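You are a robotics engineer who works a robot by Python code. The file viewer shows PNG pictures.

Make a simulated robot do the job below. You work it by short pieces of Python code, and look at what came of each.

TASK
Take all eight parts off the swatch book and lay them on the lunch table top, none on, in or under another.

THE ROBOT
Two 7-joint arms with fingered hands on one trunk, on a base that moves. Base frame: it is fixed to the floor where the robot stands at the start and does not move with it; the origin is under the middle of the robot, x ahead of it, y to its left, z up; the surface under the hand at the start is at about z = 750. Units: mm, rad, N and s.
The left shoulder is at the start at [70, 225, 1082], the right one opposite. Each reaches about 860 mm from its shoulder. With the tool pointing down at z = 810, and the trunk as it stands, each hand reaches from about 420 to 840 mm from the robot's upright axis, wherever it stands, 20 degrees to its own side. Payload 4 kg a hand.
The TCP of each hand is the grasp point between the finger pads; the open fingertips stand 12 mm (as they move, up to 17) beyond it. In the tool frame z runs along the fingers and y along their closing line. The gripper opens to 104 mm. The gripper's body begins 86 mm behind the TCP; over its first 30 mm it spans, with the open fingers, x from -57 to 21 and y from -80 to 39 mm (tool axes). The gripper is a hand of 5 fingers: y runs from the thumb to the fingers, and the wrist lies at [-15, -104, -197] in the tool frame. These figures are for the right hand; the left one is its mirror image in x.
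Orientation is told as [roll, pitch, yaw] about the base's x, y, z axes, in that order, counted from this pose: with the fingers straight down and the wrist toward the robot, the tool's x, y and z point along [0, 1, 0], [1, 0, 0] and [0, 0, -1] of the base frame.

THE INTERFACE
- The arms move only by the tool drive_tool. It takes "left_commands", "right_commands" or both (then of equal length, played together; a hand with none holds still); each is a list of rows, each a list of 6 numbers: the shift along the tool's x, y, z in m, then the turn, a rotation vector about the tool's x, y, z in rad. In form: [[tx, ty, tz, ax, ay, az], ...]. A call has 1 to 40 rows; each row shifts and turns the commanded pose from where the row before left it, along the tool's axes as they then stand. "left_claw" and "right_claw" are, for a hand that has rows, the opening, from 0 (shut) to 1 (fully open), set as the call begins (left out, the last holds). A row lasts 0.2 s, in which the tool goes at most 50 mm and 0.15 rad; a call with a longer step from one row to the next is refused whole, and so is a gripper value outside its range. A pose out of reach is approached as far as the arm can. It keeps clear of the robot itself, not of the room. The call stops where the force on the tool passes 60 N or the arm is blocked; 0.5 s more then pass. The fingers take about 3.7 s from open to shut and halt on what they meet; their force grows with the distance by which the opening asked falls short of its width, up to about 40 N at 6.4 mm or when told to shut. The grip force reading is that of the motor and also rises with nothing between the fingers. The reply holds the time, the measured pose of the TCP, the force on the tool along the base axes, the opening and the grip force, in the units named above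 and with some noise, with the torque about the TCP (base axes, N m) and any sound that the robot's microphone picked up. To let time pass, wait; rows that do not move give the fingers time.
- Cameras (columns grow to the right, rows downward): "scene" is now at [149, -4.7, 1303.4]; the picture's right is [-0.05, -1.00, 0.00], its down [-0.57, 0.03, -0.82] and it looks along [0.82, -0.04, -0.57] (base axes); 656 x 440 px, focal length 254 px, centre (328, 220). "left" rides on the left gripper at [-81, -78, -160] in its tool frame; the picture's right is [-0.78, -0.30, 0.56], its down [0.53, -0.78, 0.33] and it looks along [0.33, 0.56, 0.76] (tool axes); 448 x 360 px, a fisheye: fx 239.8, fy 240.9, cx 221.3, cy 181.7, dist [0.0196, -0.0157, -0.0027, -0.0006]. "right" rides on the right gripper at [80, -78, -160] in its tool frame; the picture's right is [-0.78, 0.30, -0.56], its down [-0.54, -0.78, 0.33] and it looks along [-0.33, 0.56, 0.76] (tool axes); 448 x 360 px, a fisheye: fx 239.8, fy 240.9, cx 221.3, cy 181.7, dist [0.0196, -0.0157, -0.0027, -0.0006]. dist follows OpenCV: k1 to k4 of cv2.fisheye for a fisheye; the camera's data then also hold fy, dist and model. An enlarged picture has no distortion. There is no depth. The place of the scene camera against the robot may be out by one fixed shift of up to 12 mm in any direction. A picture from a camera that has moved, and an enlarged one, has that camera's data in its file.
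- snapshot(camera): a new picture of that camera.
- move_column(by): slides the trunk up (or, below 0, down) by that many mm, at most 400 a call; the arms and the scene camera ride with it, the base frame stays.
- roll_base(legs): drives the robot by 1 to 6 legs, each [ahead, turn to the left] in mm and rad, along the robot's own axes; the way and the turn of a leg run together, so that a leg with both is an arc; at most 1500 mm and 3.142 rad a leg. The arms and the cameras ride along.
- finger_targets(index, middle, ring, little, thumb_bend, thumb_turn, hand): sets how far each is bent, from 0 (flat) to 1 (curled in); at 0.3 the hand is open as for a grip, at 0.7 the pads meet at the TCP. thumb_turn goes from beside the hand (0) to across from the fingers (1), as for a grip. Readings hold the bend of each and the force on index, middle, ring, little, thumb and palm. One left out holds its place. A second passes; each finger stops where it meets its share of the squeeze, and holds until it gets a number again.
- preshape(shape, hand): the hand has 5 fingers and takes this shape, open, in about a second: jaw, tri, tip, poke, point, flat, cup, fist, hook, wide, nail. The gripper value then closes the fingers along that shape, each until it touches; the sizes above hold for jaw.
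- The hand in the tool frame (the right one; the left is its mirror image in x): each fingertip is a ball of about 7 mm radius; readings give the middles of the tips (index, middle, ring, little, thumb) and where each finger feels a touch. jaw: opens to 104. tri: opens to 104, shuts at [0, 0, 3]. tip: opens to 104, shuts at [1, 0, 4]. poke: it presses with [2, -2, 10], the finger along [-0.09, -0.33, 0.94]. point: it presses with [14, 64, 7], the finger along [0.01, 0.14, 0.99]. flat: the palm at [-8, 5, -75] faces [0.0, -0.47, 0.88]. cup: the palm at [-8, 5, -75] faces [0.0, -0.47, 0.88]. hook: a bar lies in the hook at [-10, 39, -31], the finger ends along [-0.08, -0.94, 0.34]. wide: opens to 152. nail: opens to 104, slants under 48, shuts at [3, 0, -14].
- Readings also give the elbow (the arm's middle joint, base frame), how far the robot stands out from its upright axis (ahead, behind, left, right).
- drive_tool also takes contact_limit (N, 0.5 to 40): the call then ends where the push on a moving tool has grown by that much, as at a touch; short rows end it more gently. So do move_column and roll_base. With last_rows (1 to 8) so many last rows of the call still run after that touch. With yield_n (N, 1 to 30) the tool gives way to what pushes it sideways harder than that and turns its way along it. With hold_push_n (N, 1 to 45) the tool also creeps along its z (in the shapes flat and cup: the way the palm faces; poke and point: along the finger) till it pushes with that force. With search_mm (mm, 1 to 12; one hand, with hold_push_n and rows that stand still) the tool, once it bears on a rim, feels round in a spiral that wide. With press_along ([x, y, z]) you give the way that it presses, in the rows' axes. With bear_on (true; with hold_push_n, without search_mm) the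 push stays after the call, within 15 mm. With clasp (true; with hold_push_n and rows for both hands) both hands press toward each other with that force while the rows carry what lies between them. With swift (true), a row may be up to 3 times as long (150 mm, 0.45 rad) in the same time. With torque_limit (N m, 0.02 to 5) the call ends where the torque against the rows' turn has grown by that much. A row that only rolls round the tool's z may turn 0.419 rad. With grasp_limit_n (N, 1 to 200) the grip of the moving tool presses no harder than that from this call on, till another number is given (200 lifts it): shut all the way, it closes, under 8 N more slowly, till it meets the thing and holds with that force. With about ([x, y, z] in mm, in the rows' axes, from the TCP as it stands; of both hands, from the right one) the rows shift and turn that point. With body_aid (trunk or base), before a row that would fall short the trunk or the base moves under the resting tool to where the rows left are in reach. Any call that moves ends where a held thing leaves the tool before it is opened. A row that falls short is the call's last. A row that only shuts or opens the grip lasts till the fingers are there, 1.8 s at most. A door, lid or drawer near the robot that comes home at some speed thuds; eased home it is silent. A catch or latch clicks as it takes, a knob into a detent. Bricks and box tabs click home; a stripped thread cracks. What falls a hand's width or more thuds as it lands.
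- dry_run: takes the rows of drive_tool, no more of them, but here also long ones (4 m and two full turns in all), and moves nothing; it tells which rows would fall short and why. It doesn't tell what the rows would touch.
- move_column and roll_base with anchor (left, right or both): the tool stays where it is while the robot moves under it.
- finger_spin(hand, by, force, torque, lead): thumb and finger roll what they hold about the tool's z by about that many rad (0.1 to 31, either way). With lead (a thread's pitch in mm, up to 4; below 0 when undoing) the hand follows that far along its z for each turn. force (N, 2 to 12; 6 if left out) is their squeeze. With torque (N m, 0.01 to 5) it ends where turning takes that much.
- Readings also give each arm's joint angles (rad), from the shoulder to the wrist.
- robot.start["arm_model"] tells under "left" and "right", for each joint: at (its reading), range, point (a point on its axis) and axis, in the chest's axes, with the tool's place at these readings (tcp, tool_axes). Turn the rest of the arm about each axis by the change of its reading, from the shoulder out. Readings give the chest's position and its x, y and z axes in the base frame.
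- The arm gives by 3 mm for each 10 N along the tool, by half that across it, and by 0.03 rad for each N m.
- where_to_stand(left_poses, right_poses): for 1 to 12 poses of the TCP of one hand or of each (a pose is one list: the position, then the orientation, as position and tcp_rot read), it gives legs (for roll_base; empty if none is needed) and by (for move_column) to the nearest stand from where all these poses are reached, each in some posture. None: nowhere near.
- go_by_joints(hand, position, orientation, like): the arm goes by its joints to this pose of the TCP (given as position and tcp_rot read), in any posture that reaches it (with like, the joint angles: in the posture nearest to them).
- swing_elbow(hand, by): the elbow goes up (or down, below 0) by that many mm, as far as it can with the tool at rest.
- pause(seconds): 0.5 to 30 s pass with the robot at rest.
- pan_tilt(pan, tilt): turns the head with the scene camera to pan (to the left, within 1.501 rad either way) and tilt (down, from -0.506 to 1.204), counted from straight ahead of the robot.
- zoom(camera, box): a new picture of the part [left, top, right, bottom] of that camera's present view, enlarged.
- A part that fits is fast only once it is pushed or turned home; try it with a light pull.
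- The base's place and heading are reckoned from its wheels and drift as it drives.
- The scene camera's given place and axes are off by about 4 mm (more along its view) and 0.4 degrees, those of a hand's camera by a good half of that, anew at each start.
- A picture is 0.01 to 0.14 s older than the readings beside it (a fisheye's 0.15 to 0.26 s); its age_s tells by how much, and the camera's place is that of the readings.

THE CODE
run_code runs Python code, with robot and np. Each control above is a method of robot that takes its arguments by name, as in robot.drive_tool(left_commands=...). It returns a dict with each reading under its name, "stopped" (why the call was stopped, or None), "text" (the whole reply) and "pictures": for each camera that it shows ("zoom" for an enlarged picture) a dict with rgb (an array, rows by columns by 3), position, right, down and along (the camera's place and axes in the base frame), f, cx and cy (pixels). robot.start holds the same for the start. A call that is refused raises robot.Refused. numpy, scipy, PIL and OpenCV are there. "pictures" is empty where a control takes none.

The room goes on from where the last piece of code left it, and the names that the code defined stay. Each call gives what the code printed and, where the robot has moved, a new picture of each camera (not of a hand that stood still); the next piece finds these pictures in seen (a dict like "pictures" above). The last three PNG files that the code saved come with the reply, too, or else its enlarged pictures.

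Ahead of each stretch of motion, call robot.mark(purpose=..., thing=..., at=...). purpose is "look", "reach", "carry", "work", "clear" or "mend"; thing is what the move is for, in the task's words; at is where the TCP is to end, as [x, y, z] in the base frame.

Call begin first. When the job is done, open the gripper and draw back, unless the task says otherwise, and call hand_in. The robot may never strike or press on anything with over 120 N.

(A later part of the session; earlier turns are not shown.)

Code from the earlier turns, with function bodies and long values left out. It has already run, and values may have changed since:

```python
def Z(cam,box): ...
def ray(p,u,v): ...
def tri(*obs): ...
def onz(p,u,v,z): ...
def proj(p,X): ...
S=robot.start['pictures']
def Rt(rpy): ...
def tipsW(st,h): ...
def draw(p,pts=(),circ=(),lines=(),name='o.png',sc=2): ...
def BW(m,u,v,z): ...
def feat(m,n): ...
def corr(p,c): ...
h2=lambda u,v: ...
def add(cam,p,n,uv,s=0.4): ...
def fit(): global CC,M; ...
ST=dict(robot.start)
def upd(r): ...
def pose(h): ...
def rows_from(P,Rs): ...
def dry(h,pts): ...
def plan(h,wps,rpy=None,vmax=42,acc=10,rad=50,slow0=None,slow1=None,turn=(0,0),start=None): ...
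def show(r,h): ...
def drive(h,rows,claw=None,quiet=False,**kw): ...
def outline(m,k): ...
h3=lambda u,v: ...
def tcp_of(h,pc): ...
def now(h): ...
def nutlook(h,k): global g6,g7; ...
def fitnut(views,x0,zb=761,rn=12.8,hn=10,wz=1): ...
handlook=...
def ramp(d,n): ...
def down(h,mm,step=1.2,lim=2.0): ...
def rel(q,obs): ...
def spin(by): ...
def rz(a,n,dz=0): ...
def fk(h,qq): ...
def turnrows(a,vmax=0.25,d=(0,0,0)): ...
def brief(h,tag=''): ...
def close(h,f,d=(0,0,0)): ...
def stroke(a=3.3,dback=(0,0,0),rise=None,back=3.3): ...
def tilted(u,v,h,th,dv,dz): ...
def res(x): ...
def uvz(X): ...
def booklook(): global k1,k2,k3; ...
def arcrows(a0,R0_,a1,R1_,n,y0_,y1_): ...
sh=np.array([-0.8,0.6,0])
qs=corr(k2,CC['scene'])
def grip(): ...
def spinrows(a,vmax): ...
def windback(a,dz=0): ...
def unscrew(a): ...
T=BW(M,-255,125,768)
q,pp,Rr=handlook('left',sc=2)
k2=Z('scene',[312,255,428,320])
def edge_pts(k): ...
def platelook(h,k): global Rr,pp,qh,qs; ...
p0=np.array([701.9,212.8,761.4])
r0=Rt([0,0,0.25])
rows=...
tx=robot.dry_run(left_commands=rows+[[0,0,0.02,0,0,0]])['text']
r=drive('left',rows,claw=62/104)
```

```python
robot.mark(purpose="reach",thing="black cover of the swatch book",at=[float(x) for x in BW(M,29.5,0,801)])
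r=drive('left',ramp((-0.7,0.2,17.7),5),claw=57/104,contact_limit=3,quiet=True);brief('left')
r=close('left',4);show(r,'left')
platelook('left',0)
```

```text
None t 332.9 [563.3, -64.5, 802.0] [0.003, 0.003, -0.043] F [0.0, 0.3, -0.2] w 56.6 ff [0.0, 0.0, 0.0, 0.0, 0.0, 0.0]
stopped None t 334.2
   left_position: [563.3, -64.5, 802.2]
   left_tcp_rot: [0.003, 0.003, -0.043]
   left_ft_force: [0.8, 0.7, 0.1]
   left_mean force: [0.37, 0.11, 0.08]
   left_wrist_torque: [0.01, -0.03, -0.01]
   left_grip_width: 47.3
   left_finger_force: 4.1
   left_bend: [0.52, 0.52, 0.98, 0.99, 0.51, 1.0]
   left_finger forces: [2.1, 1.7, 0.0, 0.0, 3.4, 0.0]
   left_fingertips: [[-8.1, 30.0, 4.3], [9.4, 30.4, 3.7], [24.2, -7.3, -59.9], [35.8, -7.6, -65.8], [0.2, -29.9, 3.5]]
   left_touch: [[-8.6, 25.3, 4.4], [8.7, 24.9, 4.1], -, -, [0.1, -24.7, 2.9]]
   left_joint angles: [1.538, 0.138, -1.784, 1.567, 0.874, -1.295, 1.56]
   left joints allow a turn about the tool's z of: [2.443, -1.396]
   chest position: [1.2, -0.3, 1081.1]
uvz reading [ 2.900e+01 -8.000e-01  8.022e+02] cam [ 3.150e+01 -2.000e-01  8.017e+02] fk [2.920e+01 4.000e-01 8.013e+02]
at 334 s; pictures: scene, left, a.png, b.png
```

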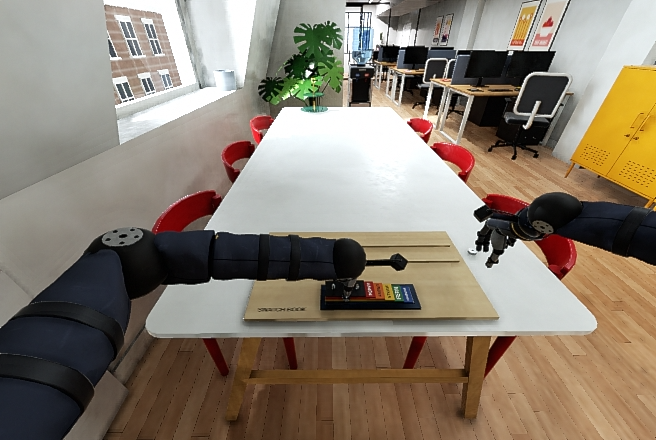

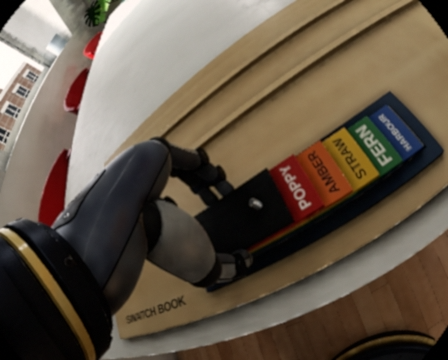

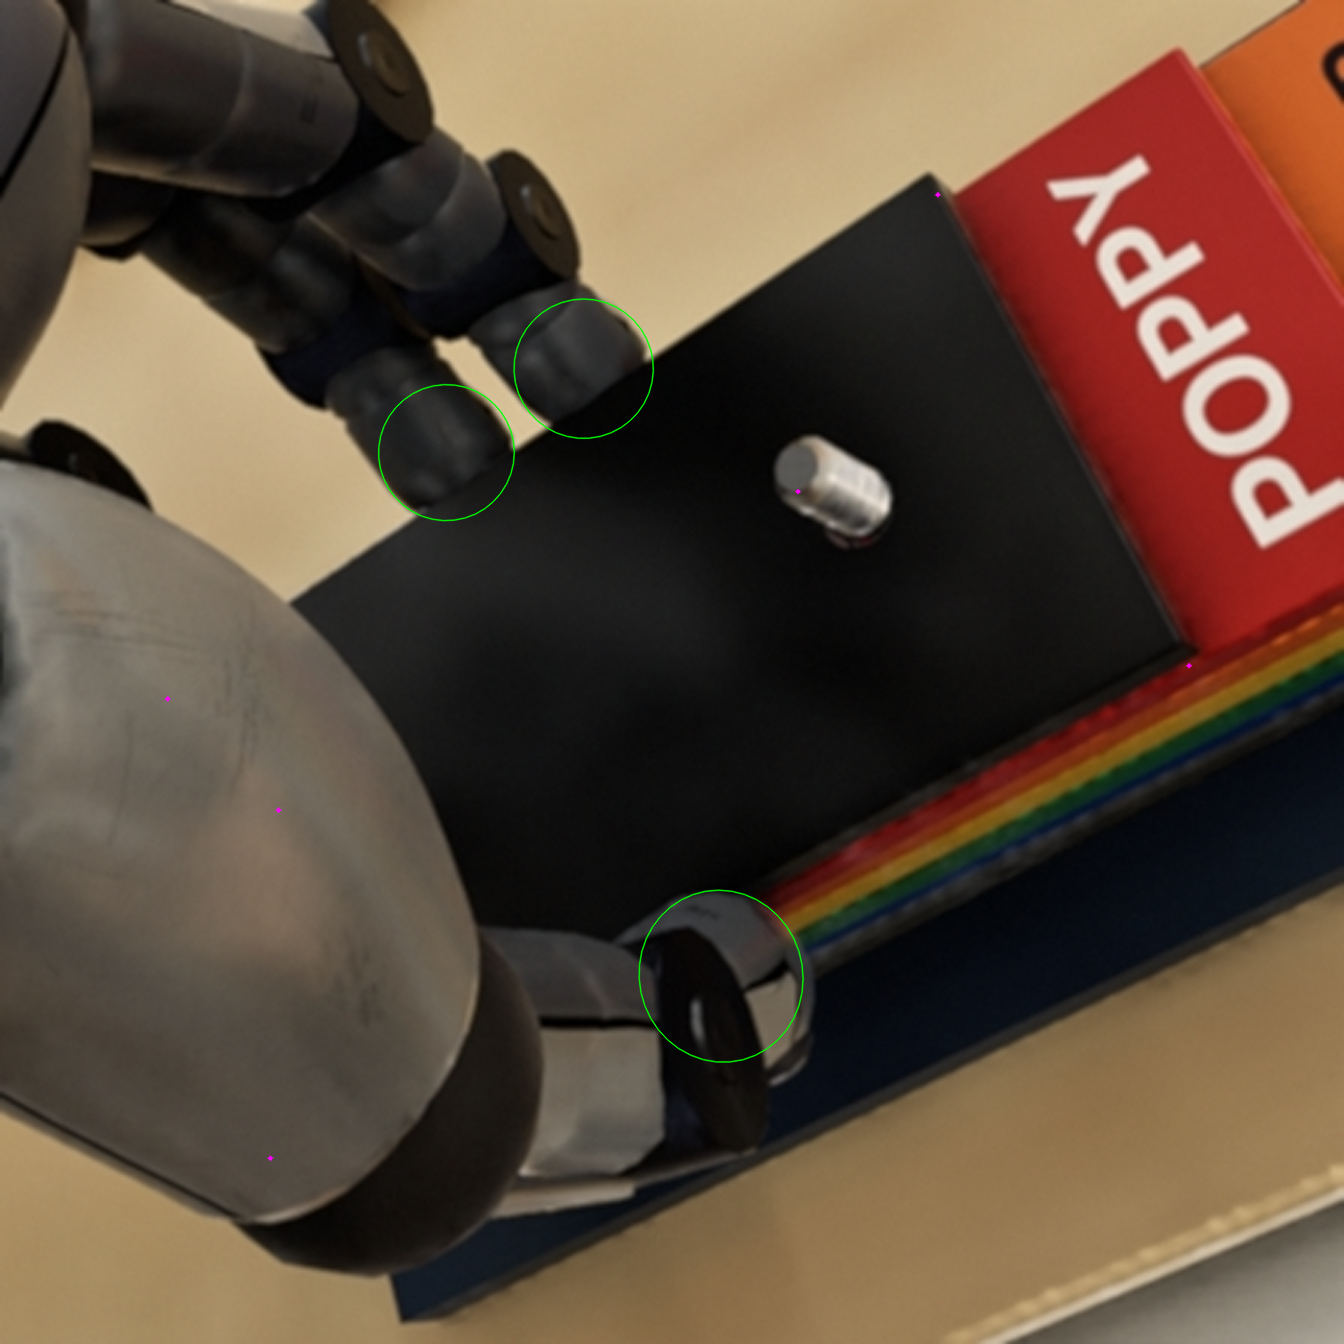

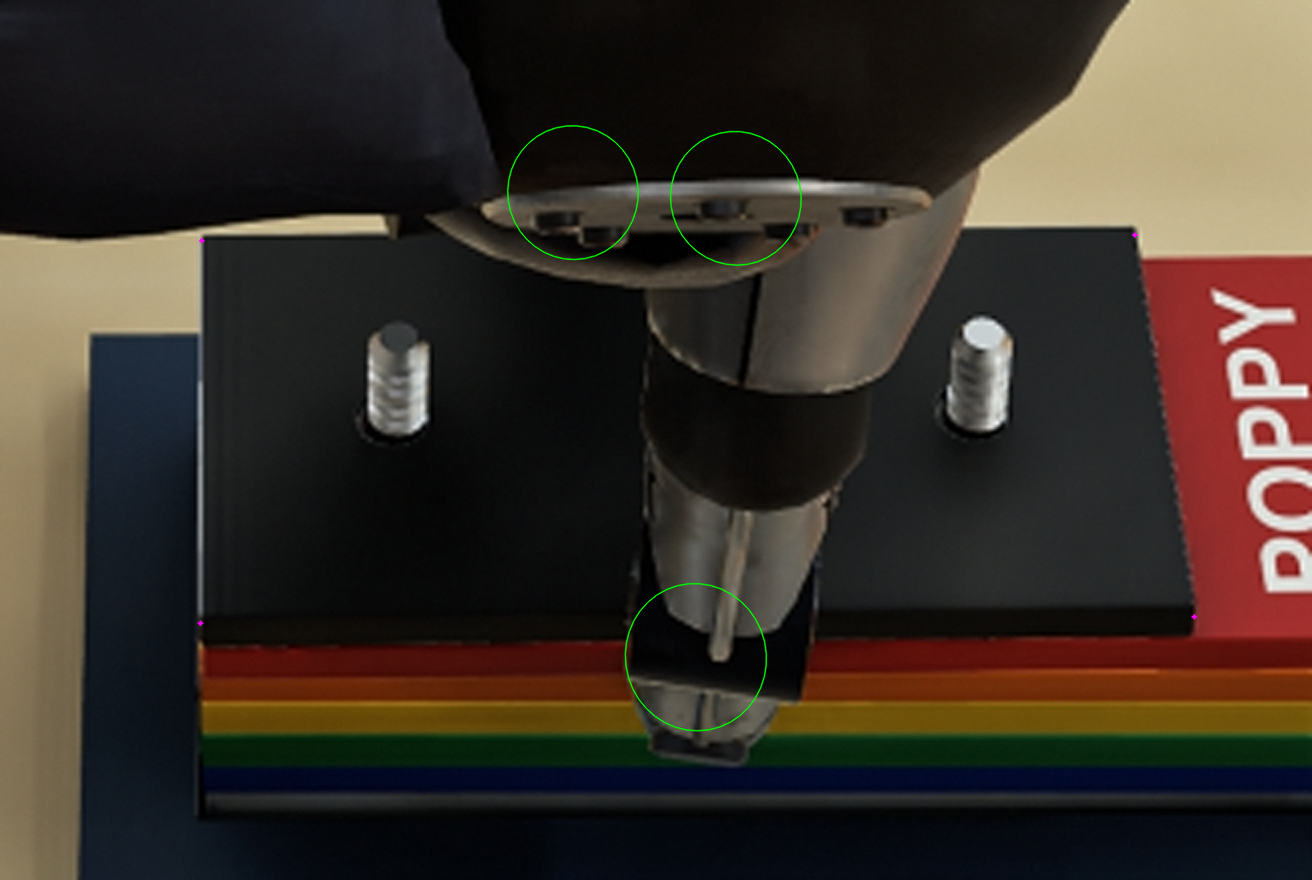

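```python
def edge_z(uv,y=24.7):
    o,dd=ray(qh,*h3(*uv));ot=Rr.T@(o-pp);dl=Rr.T@dd;return (ot+dl*(y-ot[1])/dl[1]).round(1)
print('far edge in tool',edge_z((530,440)),edge_z((929,174)))
robot.mark(purpose="carry",thing="black cover",at=[float(x) for x in BW(M,-292,205,762)])
r=drive('left',[[0,0,-x/1000,0,0,0] for x in (1,2,3,4,4,4,3,2)],contact_limit=2.5)
platelook('left',0)
```

```text
far edge in tool [-1.1 24.7  1.7] [-48.5  24.7   1.3]
stopped None t 336.1
   left_position: [562.6, -64.9, 824.2]
   left_tcp_rot: [0.003, 0.001, -0.043]
   left_ft_force: [0.1, 0.7, 0.5]
   left_wrist_torque: [0.0, -0.03, 0.0]
   left_grip_width: 47.2
   left_finger_force: 4.1
   left_bend: [0.52, 0.52, 0.99, 1.0, 0.51, 1.0]
   left_finger forces: [1.9, 1.8, 0.1, 0.0, 3.5, 0.0]
   left_fingertips: [[-8.2, 30.5, 4.3], [9.4, 30.4, 3.7], [24.9, -6.5, -62.6], [36.7, -7.2, -66.5], [0.2, -29.9, 3.5]]
   left_touch: [[-9.8, 24.7, 4.0], [8.8, 25.9, 4.4], -, -, [0.2, -24.7, 3.6]]
   left_joint angles: [1.567, 0.145, -1.751, 1.583, 0.908, -1.326, 1.539]
   left joints allow a turn about the tool's z of: [2.443, -1.396]
   chest position: [1.2, -0.3, 1081.1]
uvz reading [ 29.4  -1.5 824.2] cam [ 3.100e+01 -3.000e-01  8.235e+02] fk [ 2.960e+01 -2.000e-01  8.231e+02]
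at 336 s; pictures: scene, left, a.png, b.png
```

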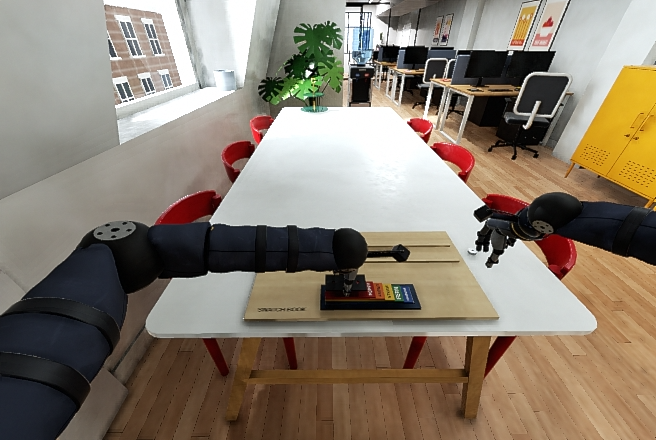

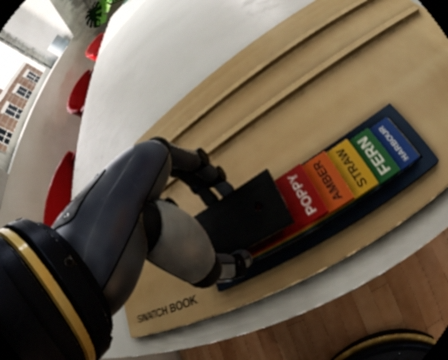

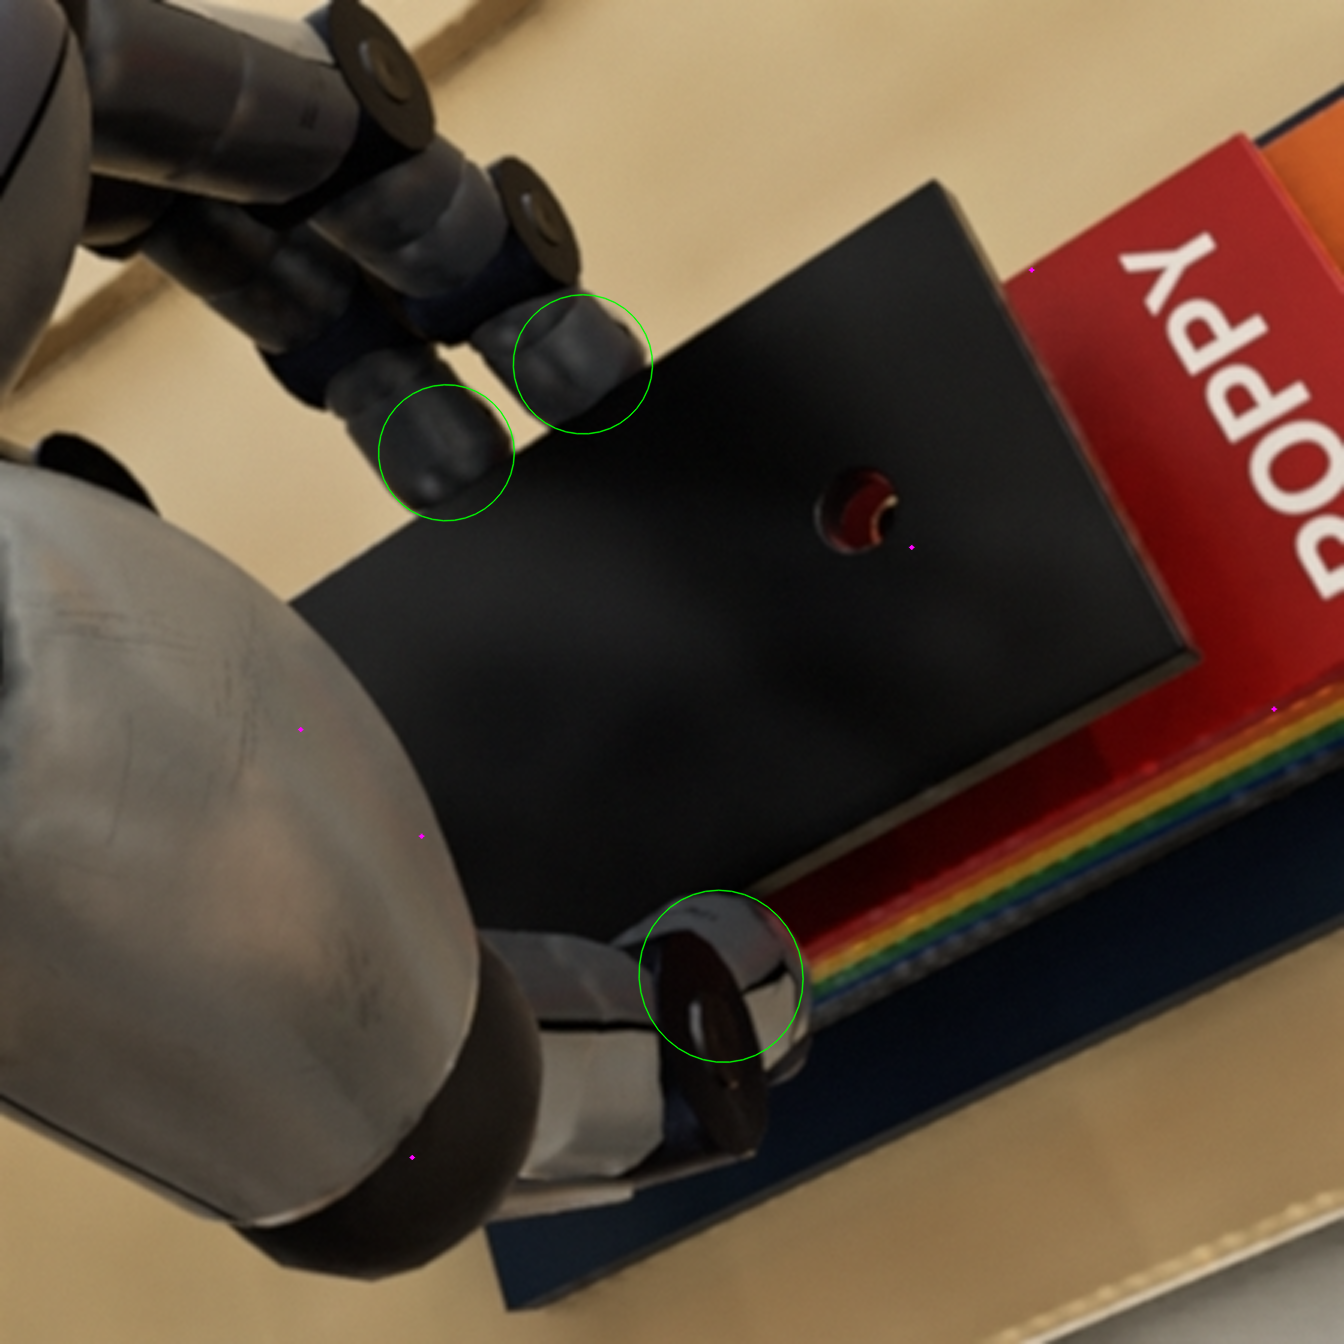

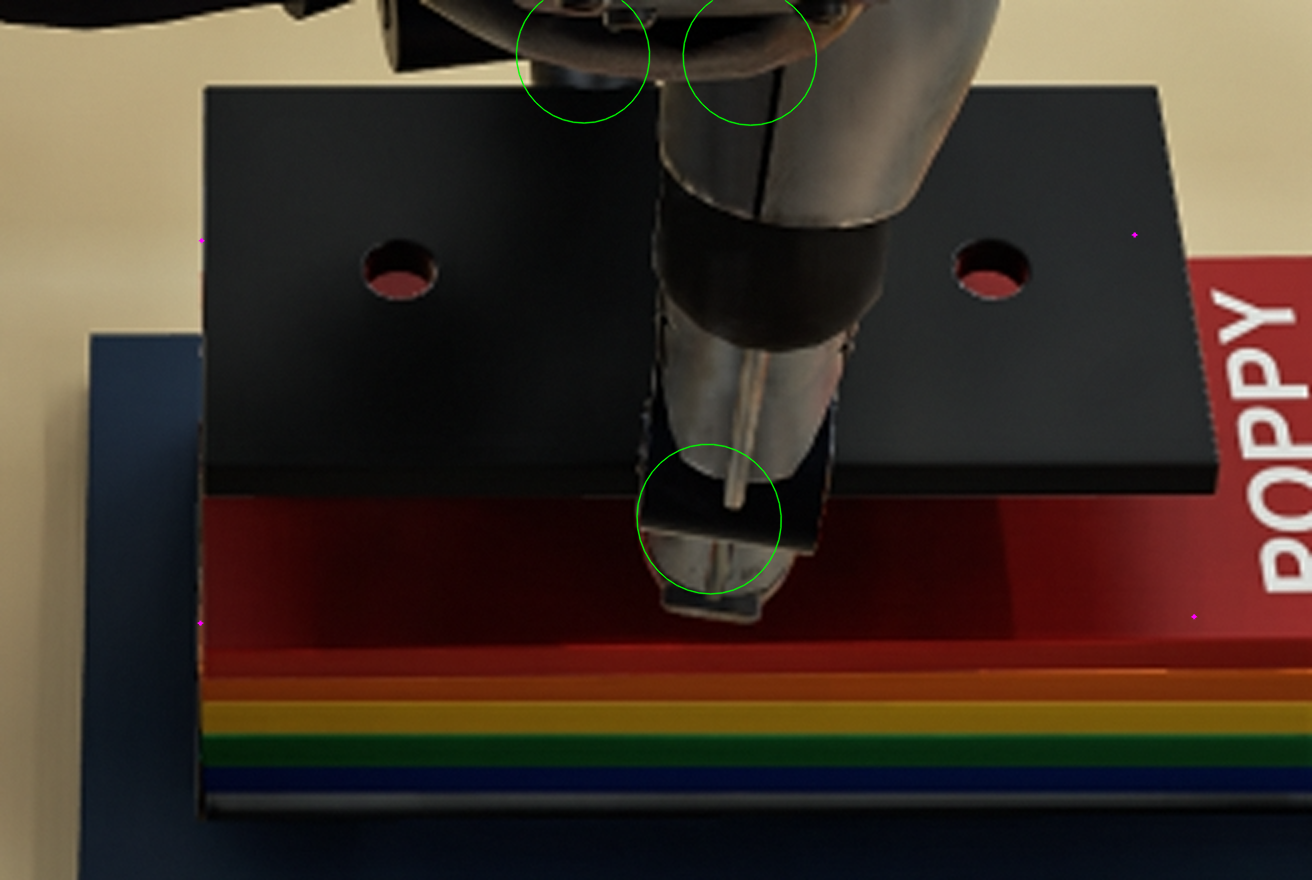

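```python
def est(h):
    return (np.array(ST[h+'_position'])+fk(h,ST[h+'_joint angles'])[0][-1])/2 if h=='left' else np.array(ST[h+'_position'])
def carry(h,thing,u,v,yaw,ztop=856,zmid=830):
    p0=est(h);T=BW(M,u,v,767)
    rows=plan(h,[(p0[0],p0[1],ztop),(T[0],T[1],zmid),T],[0,0,yaw],vmax=36,acc=7,rad=[(20,50),(80,45)],turn=(25,20),start=(p0,pose(h)[1]))
    tx=robot.dry_run(**{h+'_commands':rows+[[0,0,0.008,0,0,0]]})['text'];print(T.round(),len(rows),tx.split('\n')[0])
    assert 'every row' in tx
    robot.mark(purpose="carry",thing=thing,at=[float(T[0]),float(T[1]),762])
    r=drive(h,rows,quiet=True);brief(h,'carry')
    if r['stopped']: return False
    _,Rr=pose(h);r=drive(h,[list(Rr.T@np.array([0,0,-1.1])/1000)+[0,0,0]]*9,contact_limit=1.8,quiet=True);brief(h,'down');return True
carry('left','black cover',-292,205,-0.045)
q,pp,Rr=handlook('left',sc=2,box=[140,110,340,320])
```

```text
[783. 247. 767.] 18 every row is in reach
carry None t 340.0 [784.2, 246.8, 767.2] [0.003, -0.002, -0.043] F [-0.5, 0.7, -0.8] w 46.3 ff [1.9, 1.8, 0.1, 0.0, 3.7, 0.1]
down stopped in row 8 (left hand): the force on the tool changed by as much as was asked; the commanded pose now lies on the row's line, as far along as the tool got t 342.2 [784.4, 247.2, 762.5] [0.003, -0.002, -0.043] F [0.3, -0.4, 1.2] w 46.2 ff [1.9, 2.0, 0.1, 0.0, 4.6, 0.0]
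tcp by cam [784.4 245.6 761.5]
at 342 s; pictures: scene, left, a.png
```

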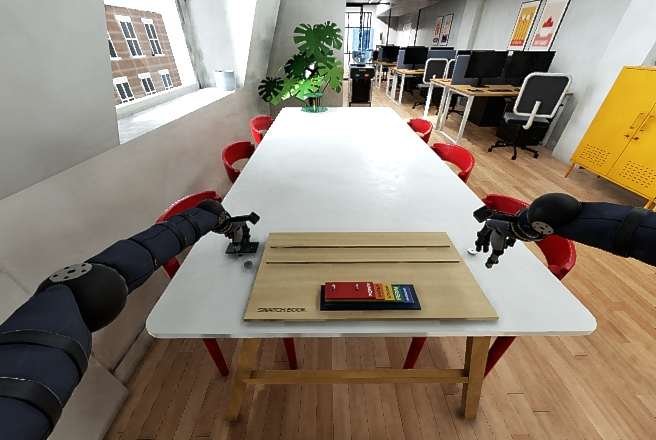

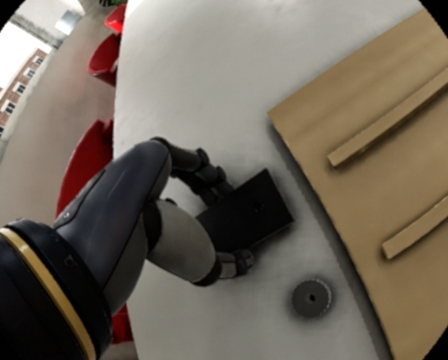

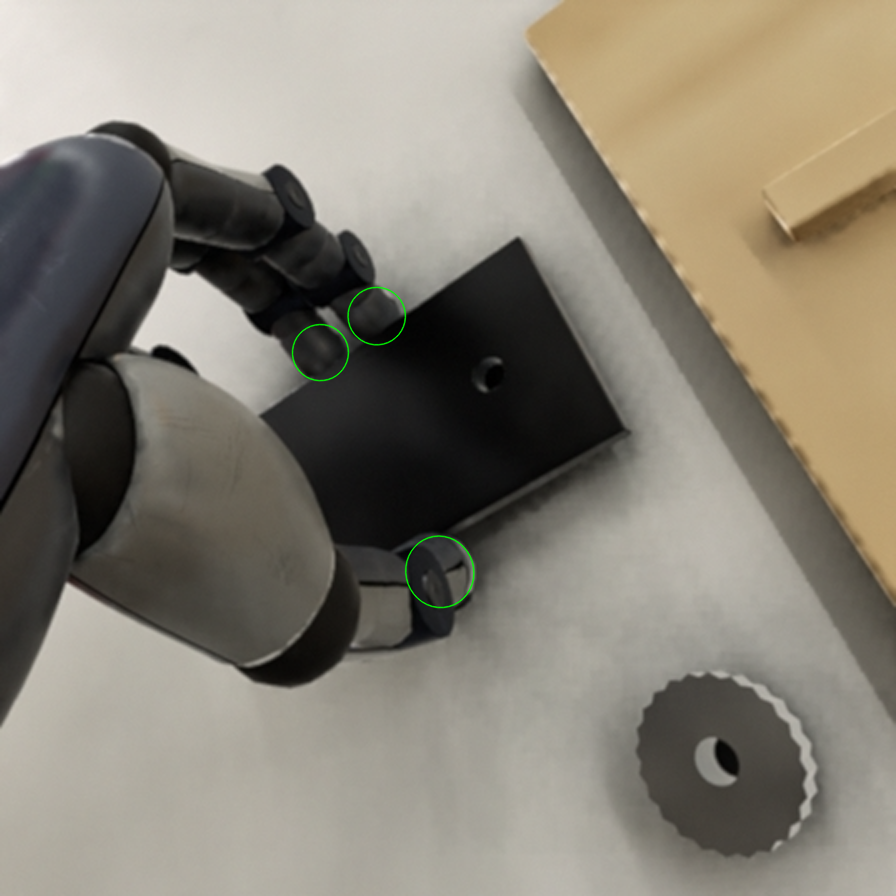

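```python
def est3(h):
    L=[np.array(ST[h+'_position']),now(h)[0]]
    if h=='left': L.append(fk(h,ST[h+'_joint angles'])[0][-1])
    return np.mean(L,axis=0)
def to_plate(h,k,thing,zg,still=3,u=None,v=-0.3):
    p0=est(h);u=29.5+12*k if u is None else u;G=BW(M,u,v,zg)
    rows=[[0]*6]*still+plan(h,[(p0[0],p0[1],825),BW(M,u,v,868),G+[0,0,2]],[0,0,-0.045],vmax=40,acc=8,rad=[(45,70),(70,30)],slow0=(6,6),slow1=(10,6),turn=(20,35),start=(p0,pose(h)[1]))
    tx=robot.dry_run(**{h+'_commands':rows})['text'];print(len(rows),tx.split('\n')[0])
    assert 'every row' in tx
    robot.mark(purpose="reach",thing=thing,at=[float(x) for x in G])
    r=drive(h,rows,claw=62/104,quiet=True);brief(h,'reach')
    if r['stopped']: return False
    dl=pose(h)[1].T@(G-est3(h));print('corr',dl.round(1));assert np.abs(dl).max()<5.5
    r=close(h,4,dl);show(r,h);return True
to_plate('left',1,'red POPPY swatch',796.9)
platelook('left',1)
n6=Z('scene',[170,215,290,295]);draw(n6,name='c.png',sc=1)
```

```text
22 every row is in reach
reach None t 347.9 [563.8, -75.4, 800.0] [-0.003, 0.002, -0.051] F [0.5, 0.0, -0.6] w 63.1 ff [0.0, 0.0, 0.0, 0.0, 0.1, 0.1]
corr [-0.8  0.3  3.3]
stopped None t 349.6
   left_position: [562.0, -76.5, 796.8]
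   left_tcp_rot: [-0.003, 0.002, -0.051]
   left_ft_force: [1.7, 1.2, 0.1]
   left_mean force: [1.17, -0.05, 0.41]
   left_wrist_torque: [0.0, 0.0, -0.01]
   left_grip_width: 46.4
   left_finger_force: 4.2
   left_bend: [0.52, 0.52, 0.98, 0.99, 0.52, 1.0]
   left_finger forces: [2.3, 2.1, 0.1, 0.0, 2.9, 0.0]
   left_fingertips: [[-9.0, 29.9, 3.6], [8.4, 28.8, 4.3], [24.6, -6.8, -60.0], [36.8, -8.9, -65.8], [-0.1, -31.0, 3.3]]
   left_touch: [[-9.1, 24.3, 3.6], [7.5, 24.8, 4.0], -, -, [0.3, -24.9, 2.3]]
   left_joint angles: [1.503, 0.112, -1.763, 1.538, 0.85, -1.297, 1.55]
   left joints allow a turn about the tool's z of: [2.443, -1.396]
   chest position: [0.6, -1.0, 1083.7]
uvz reading [ 41.   -1.6 796.8] cam [ 4.370e+01 -4.000e-01  7.952e+02] fk [ 42.4  -1.2 796.9]
at 350 s; pictures: scene, left, a.png, b.png, c.png
```

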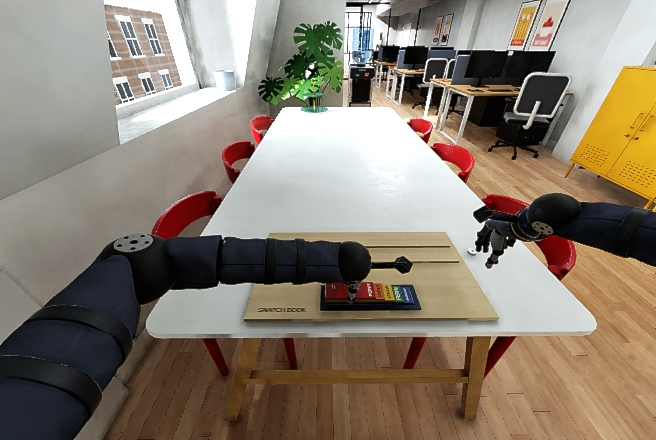

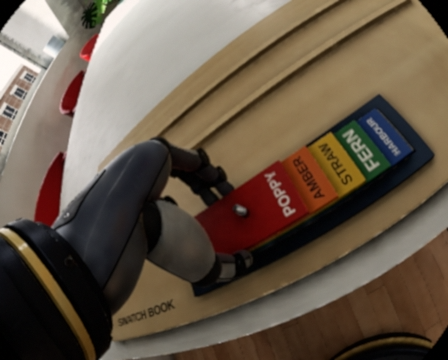

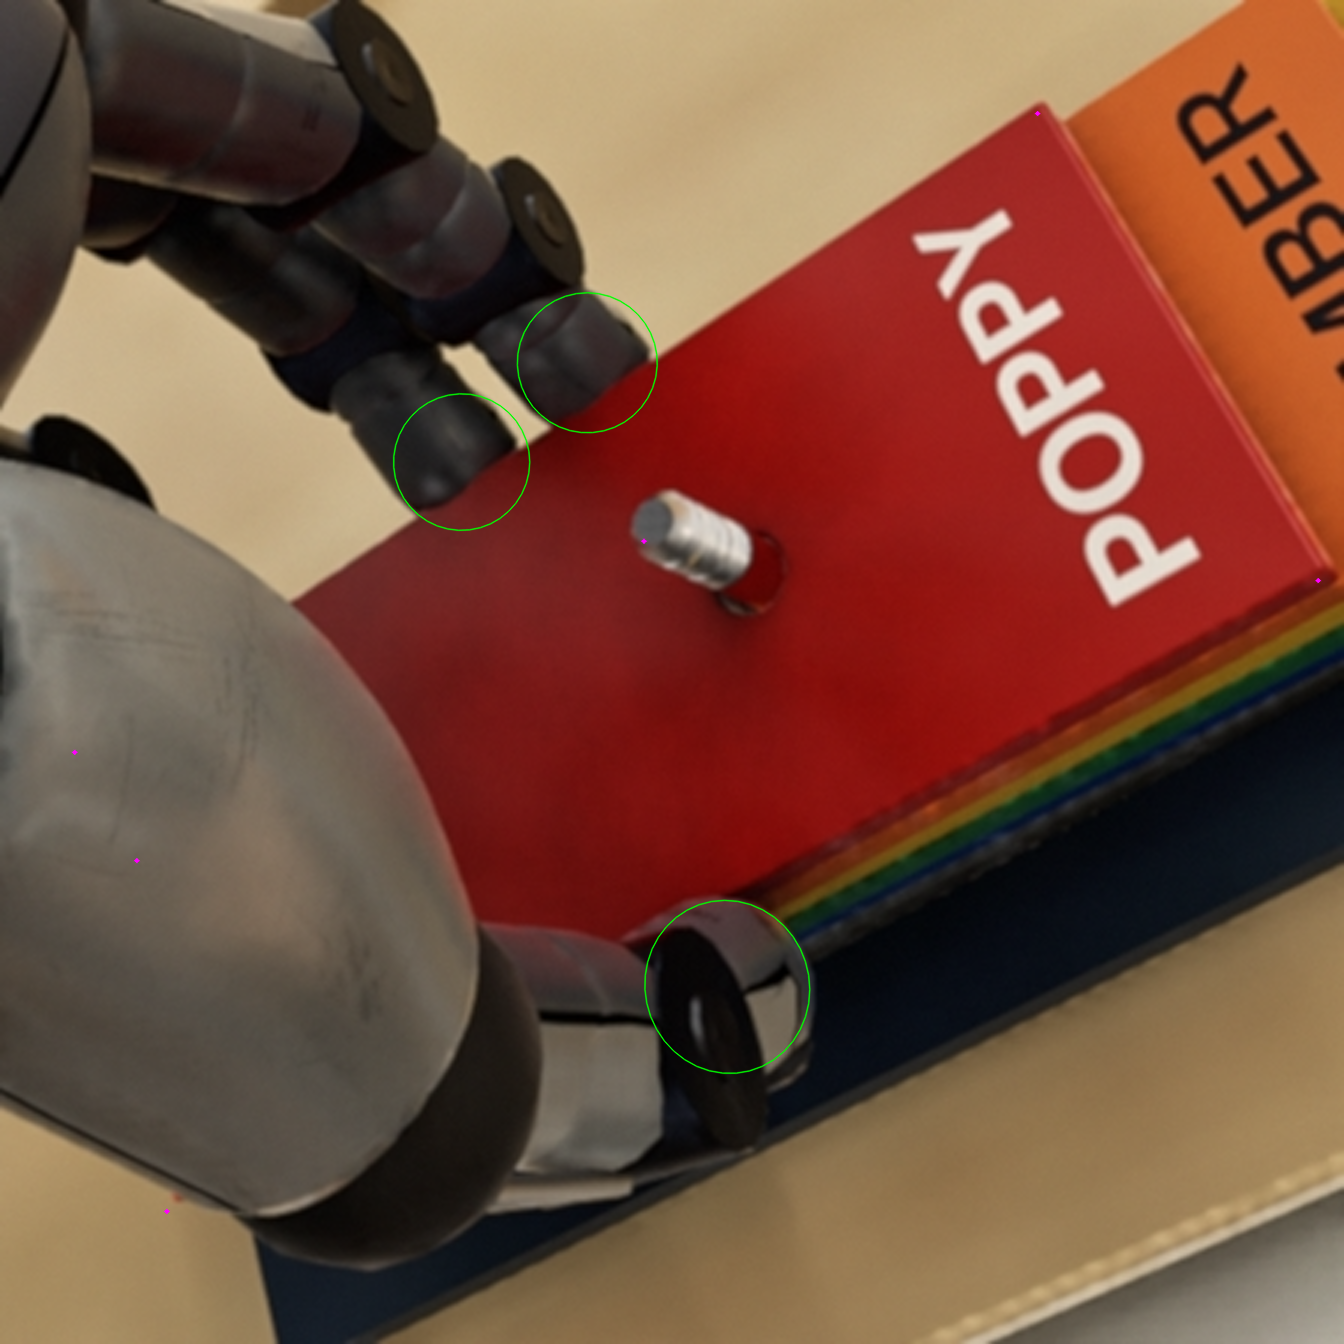

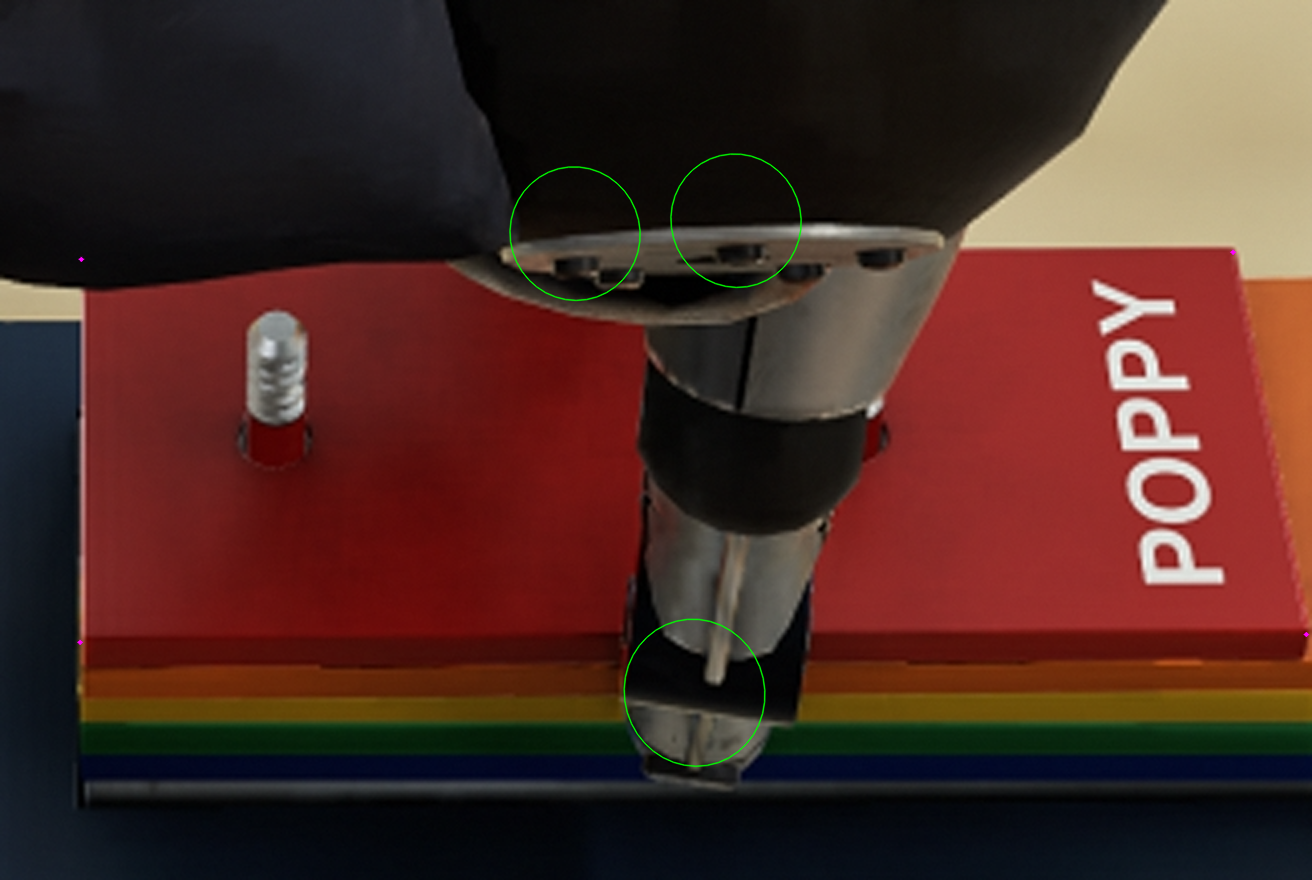

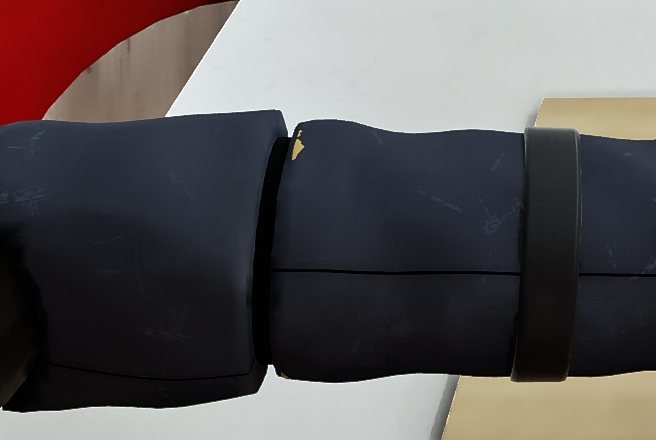

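```python
def lift(h,k,thing,at,dy=0):
    robot.mark(purpose="carry",thing=thing,at=[float(x) for x in at])
    st_=[1,2,3]+[4.5]*(3+k)+[4,2.5]
    rows=[[0,0,-x/1000,0,0,0] for x in st_];rows[0][1]=dy/1000
    r=drive(h,rows,contact_limit=2.5,quiet=True);brief(h,'lift');platelook(h,k)
lift('left',1,'red POPPY swatch',BW(M,-358,122,762),0.6)
```

```text
lift None t 351.8 [562.7, -77.3, 827.4] [-0.003, 0.002, -0.051] F [0.0, 0.2, -0.2] w 46.7 ff [1.7, 1.7, 0.1, 0.1, 3.4, 0.0]
uvz reading [ 4.180e+01 -8.000e-01  8.274e+02] cam [ 4.280e+01 -6.000e-01  8.285e+02] fk [ 4.150e+01 -1.000e-01  8.286e+02]
at 352 s; pictures: scene, left, a.png, b.png
```

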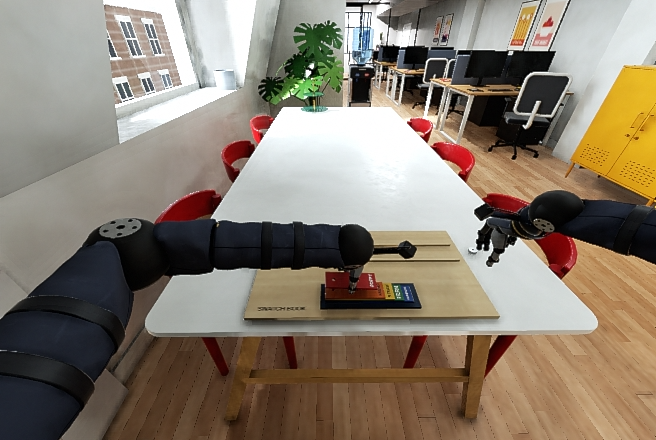

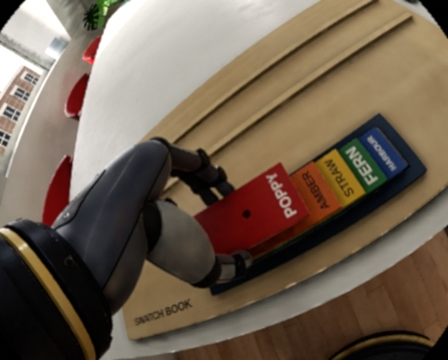

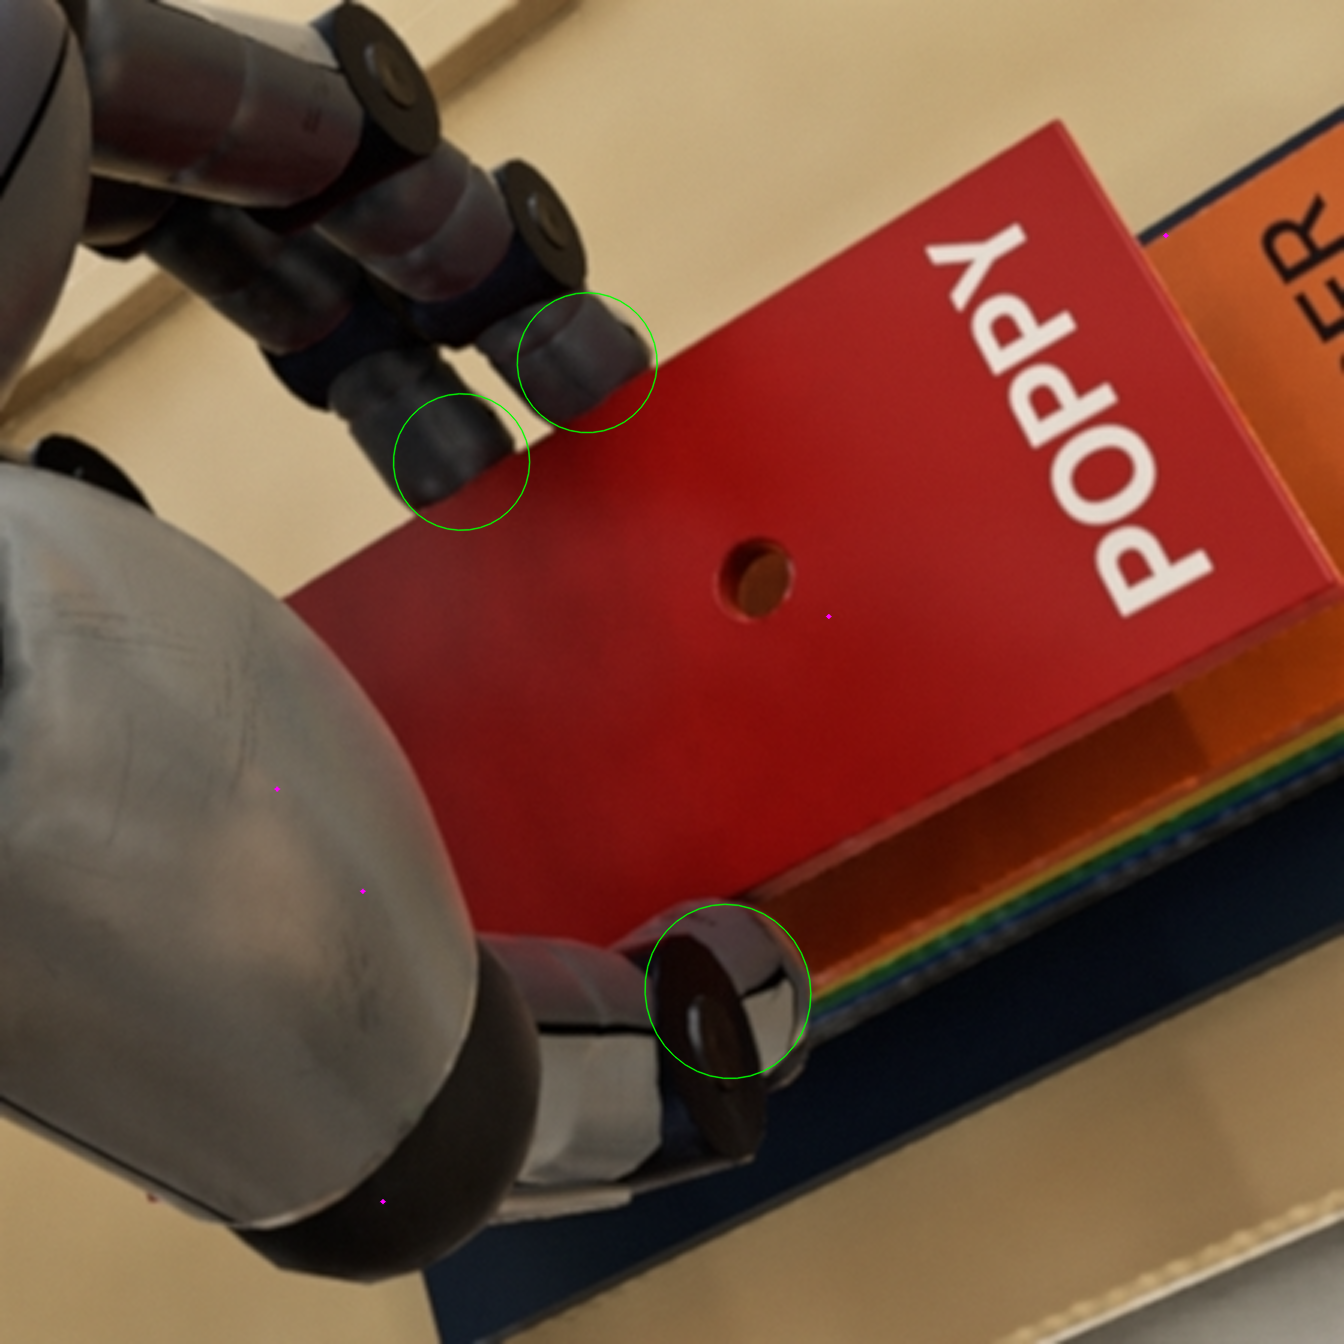

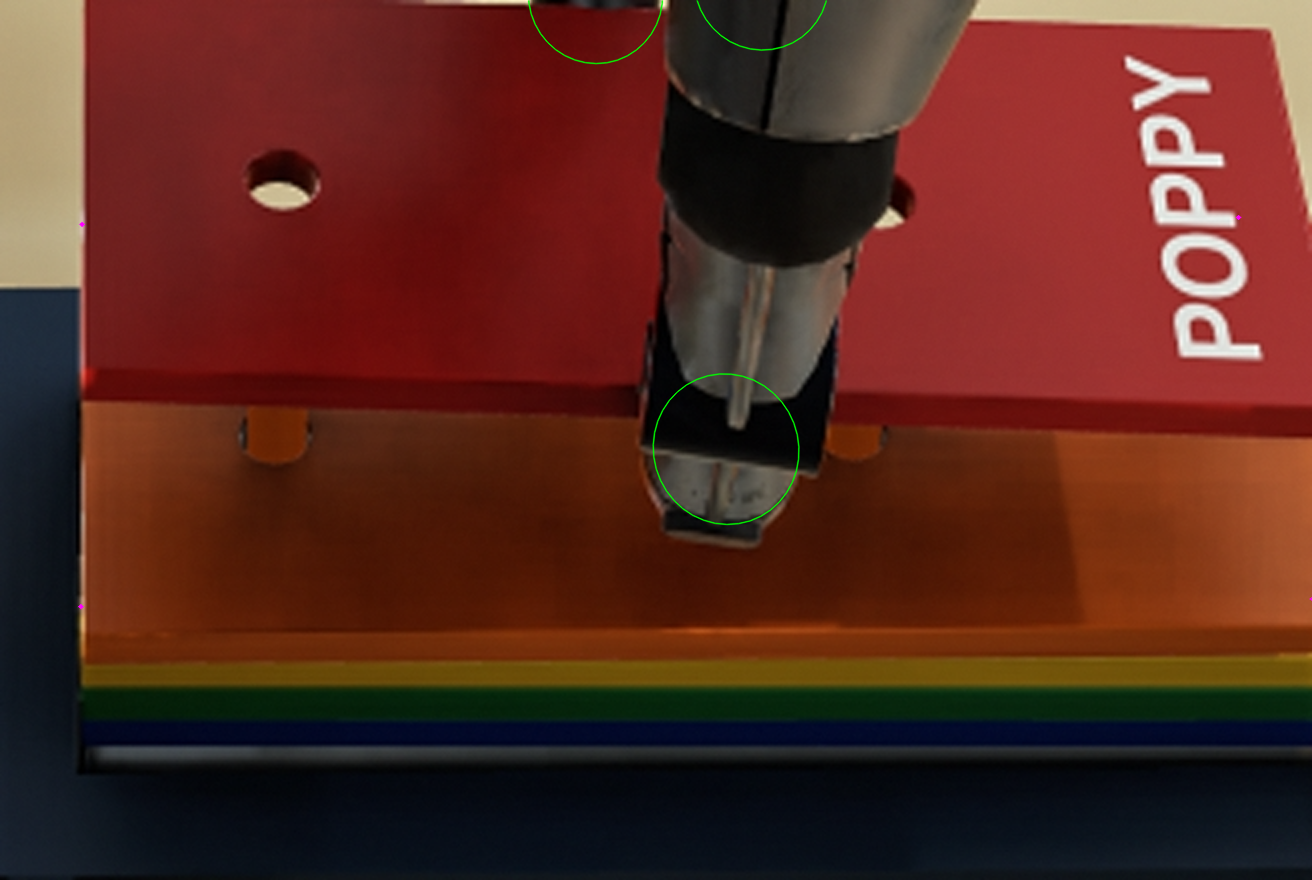

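```python
ok=carry('left','red POPPY swatch',-358,120,-0.045)
q,pp,Rr=handlook('left',sc=2,box=[120,90,360,330])
n6=Z('scene',[150,215,290,335]);draw(n6,name='c.png',sc=1)
```

```text
[702. 317. 767.] 19 every row is in reach
carry None t 355.9 [700.5, 317.6, 766.1] [0.004, -0.002, -0.043] F [0.6, 0.4, 0.2] w 46.7 ff [1.7, 1.8, 0.0, 0.0, 3.4, 0.0]
down stopped in row 7 (left hand): the force on the tool changed by as much as was asked; the commanded pose now lies on the row's line, as far along as the tool got t 357.8 [701.9, 316.4, 761.9] [0.004, -0.004, -0.043] F [0.8, 0.8, 0.2] w 46.7 ff [3.0, 1.6, 0.0, 0.1, 3.5, 0.0]
tcp by cam [700.6 314.8 761. ]
at 358 s; pictures: scene, left, a.png, c.png
```

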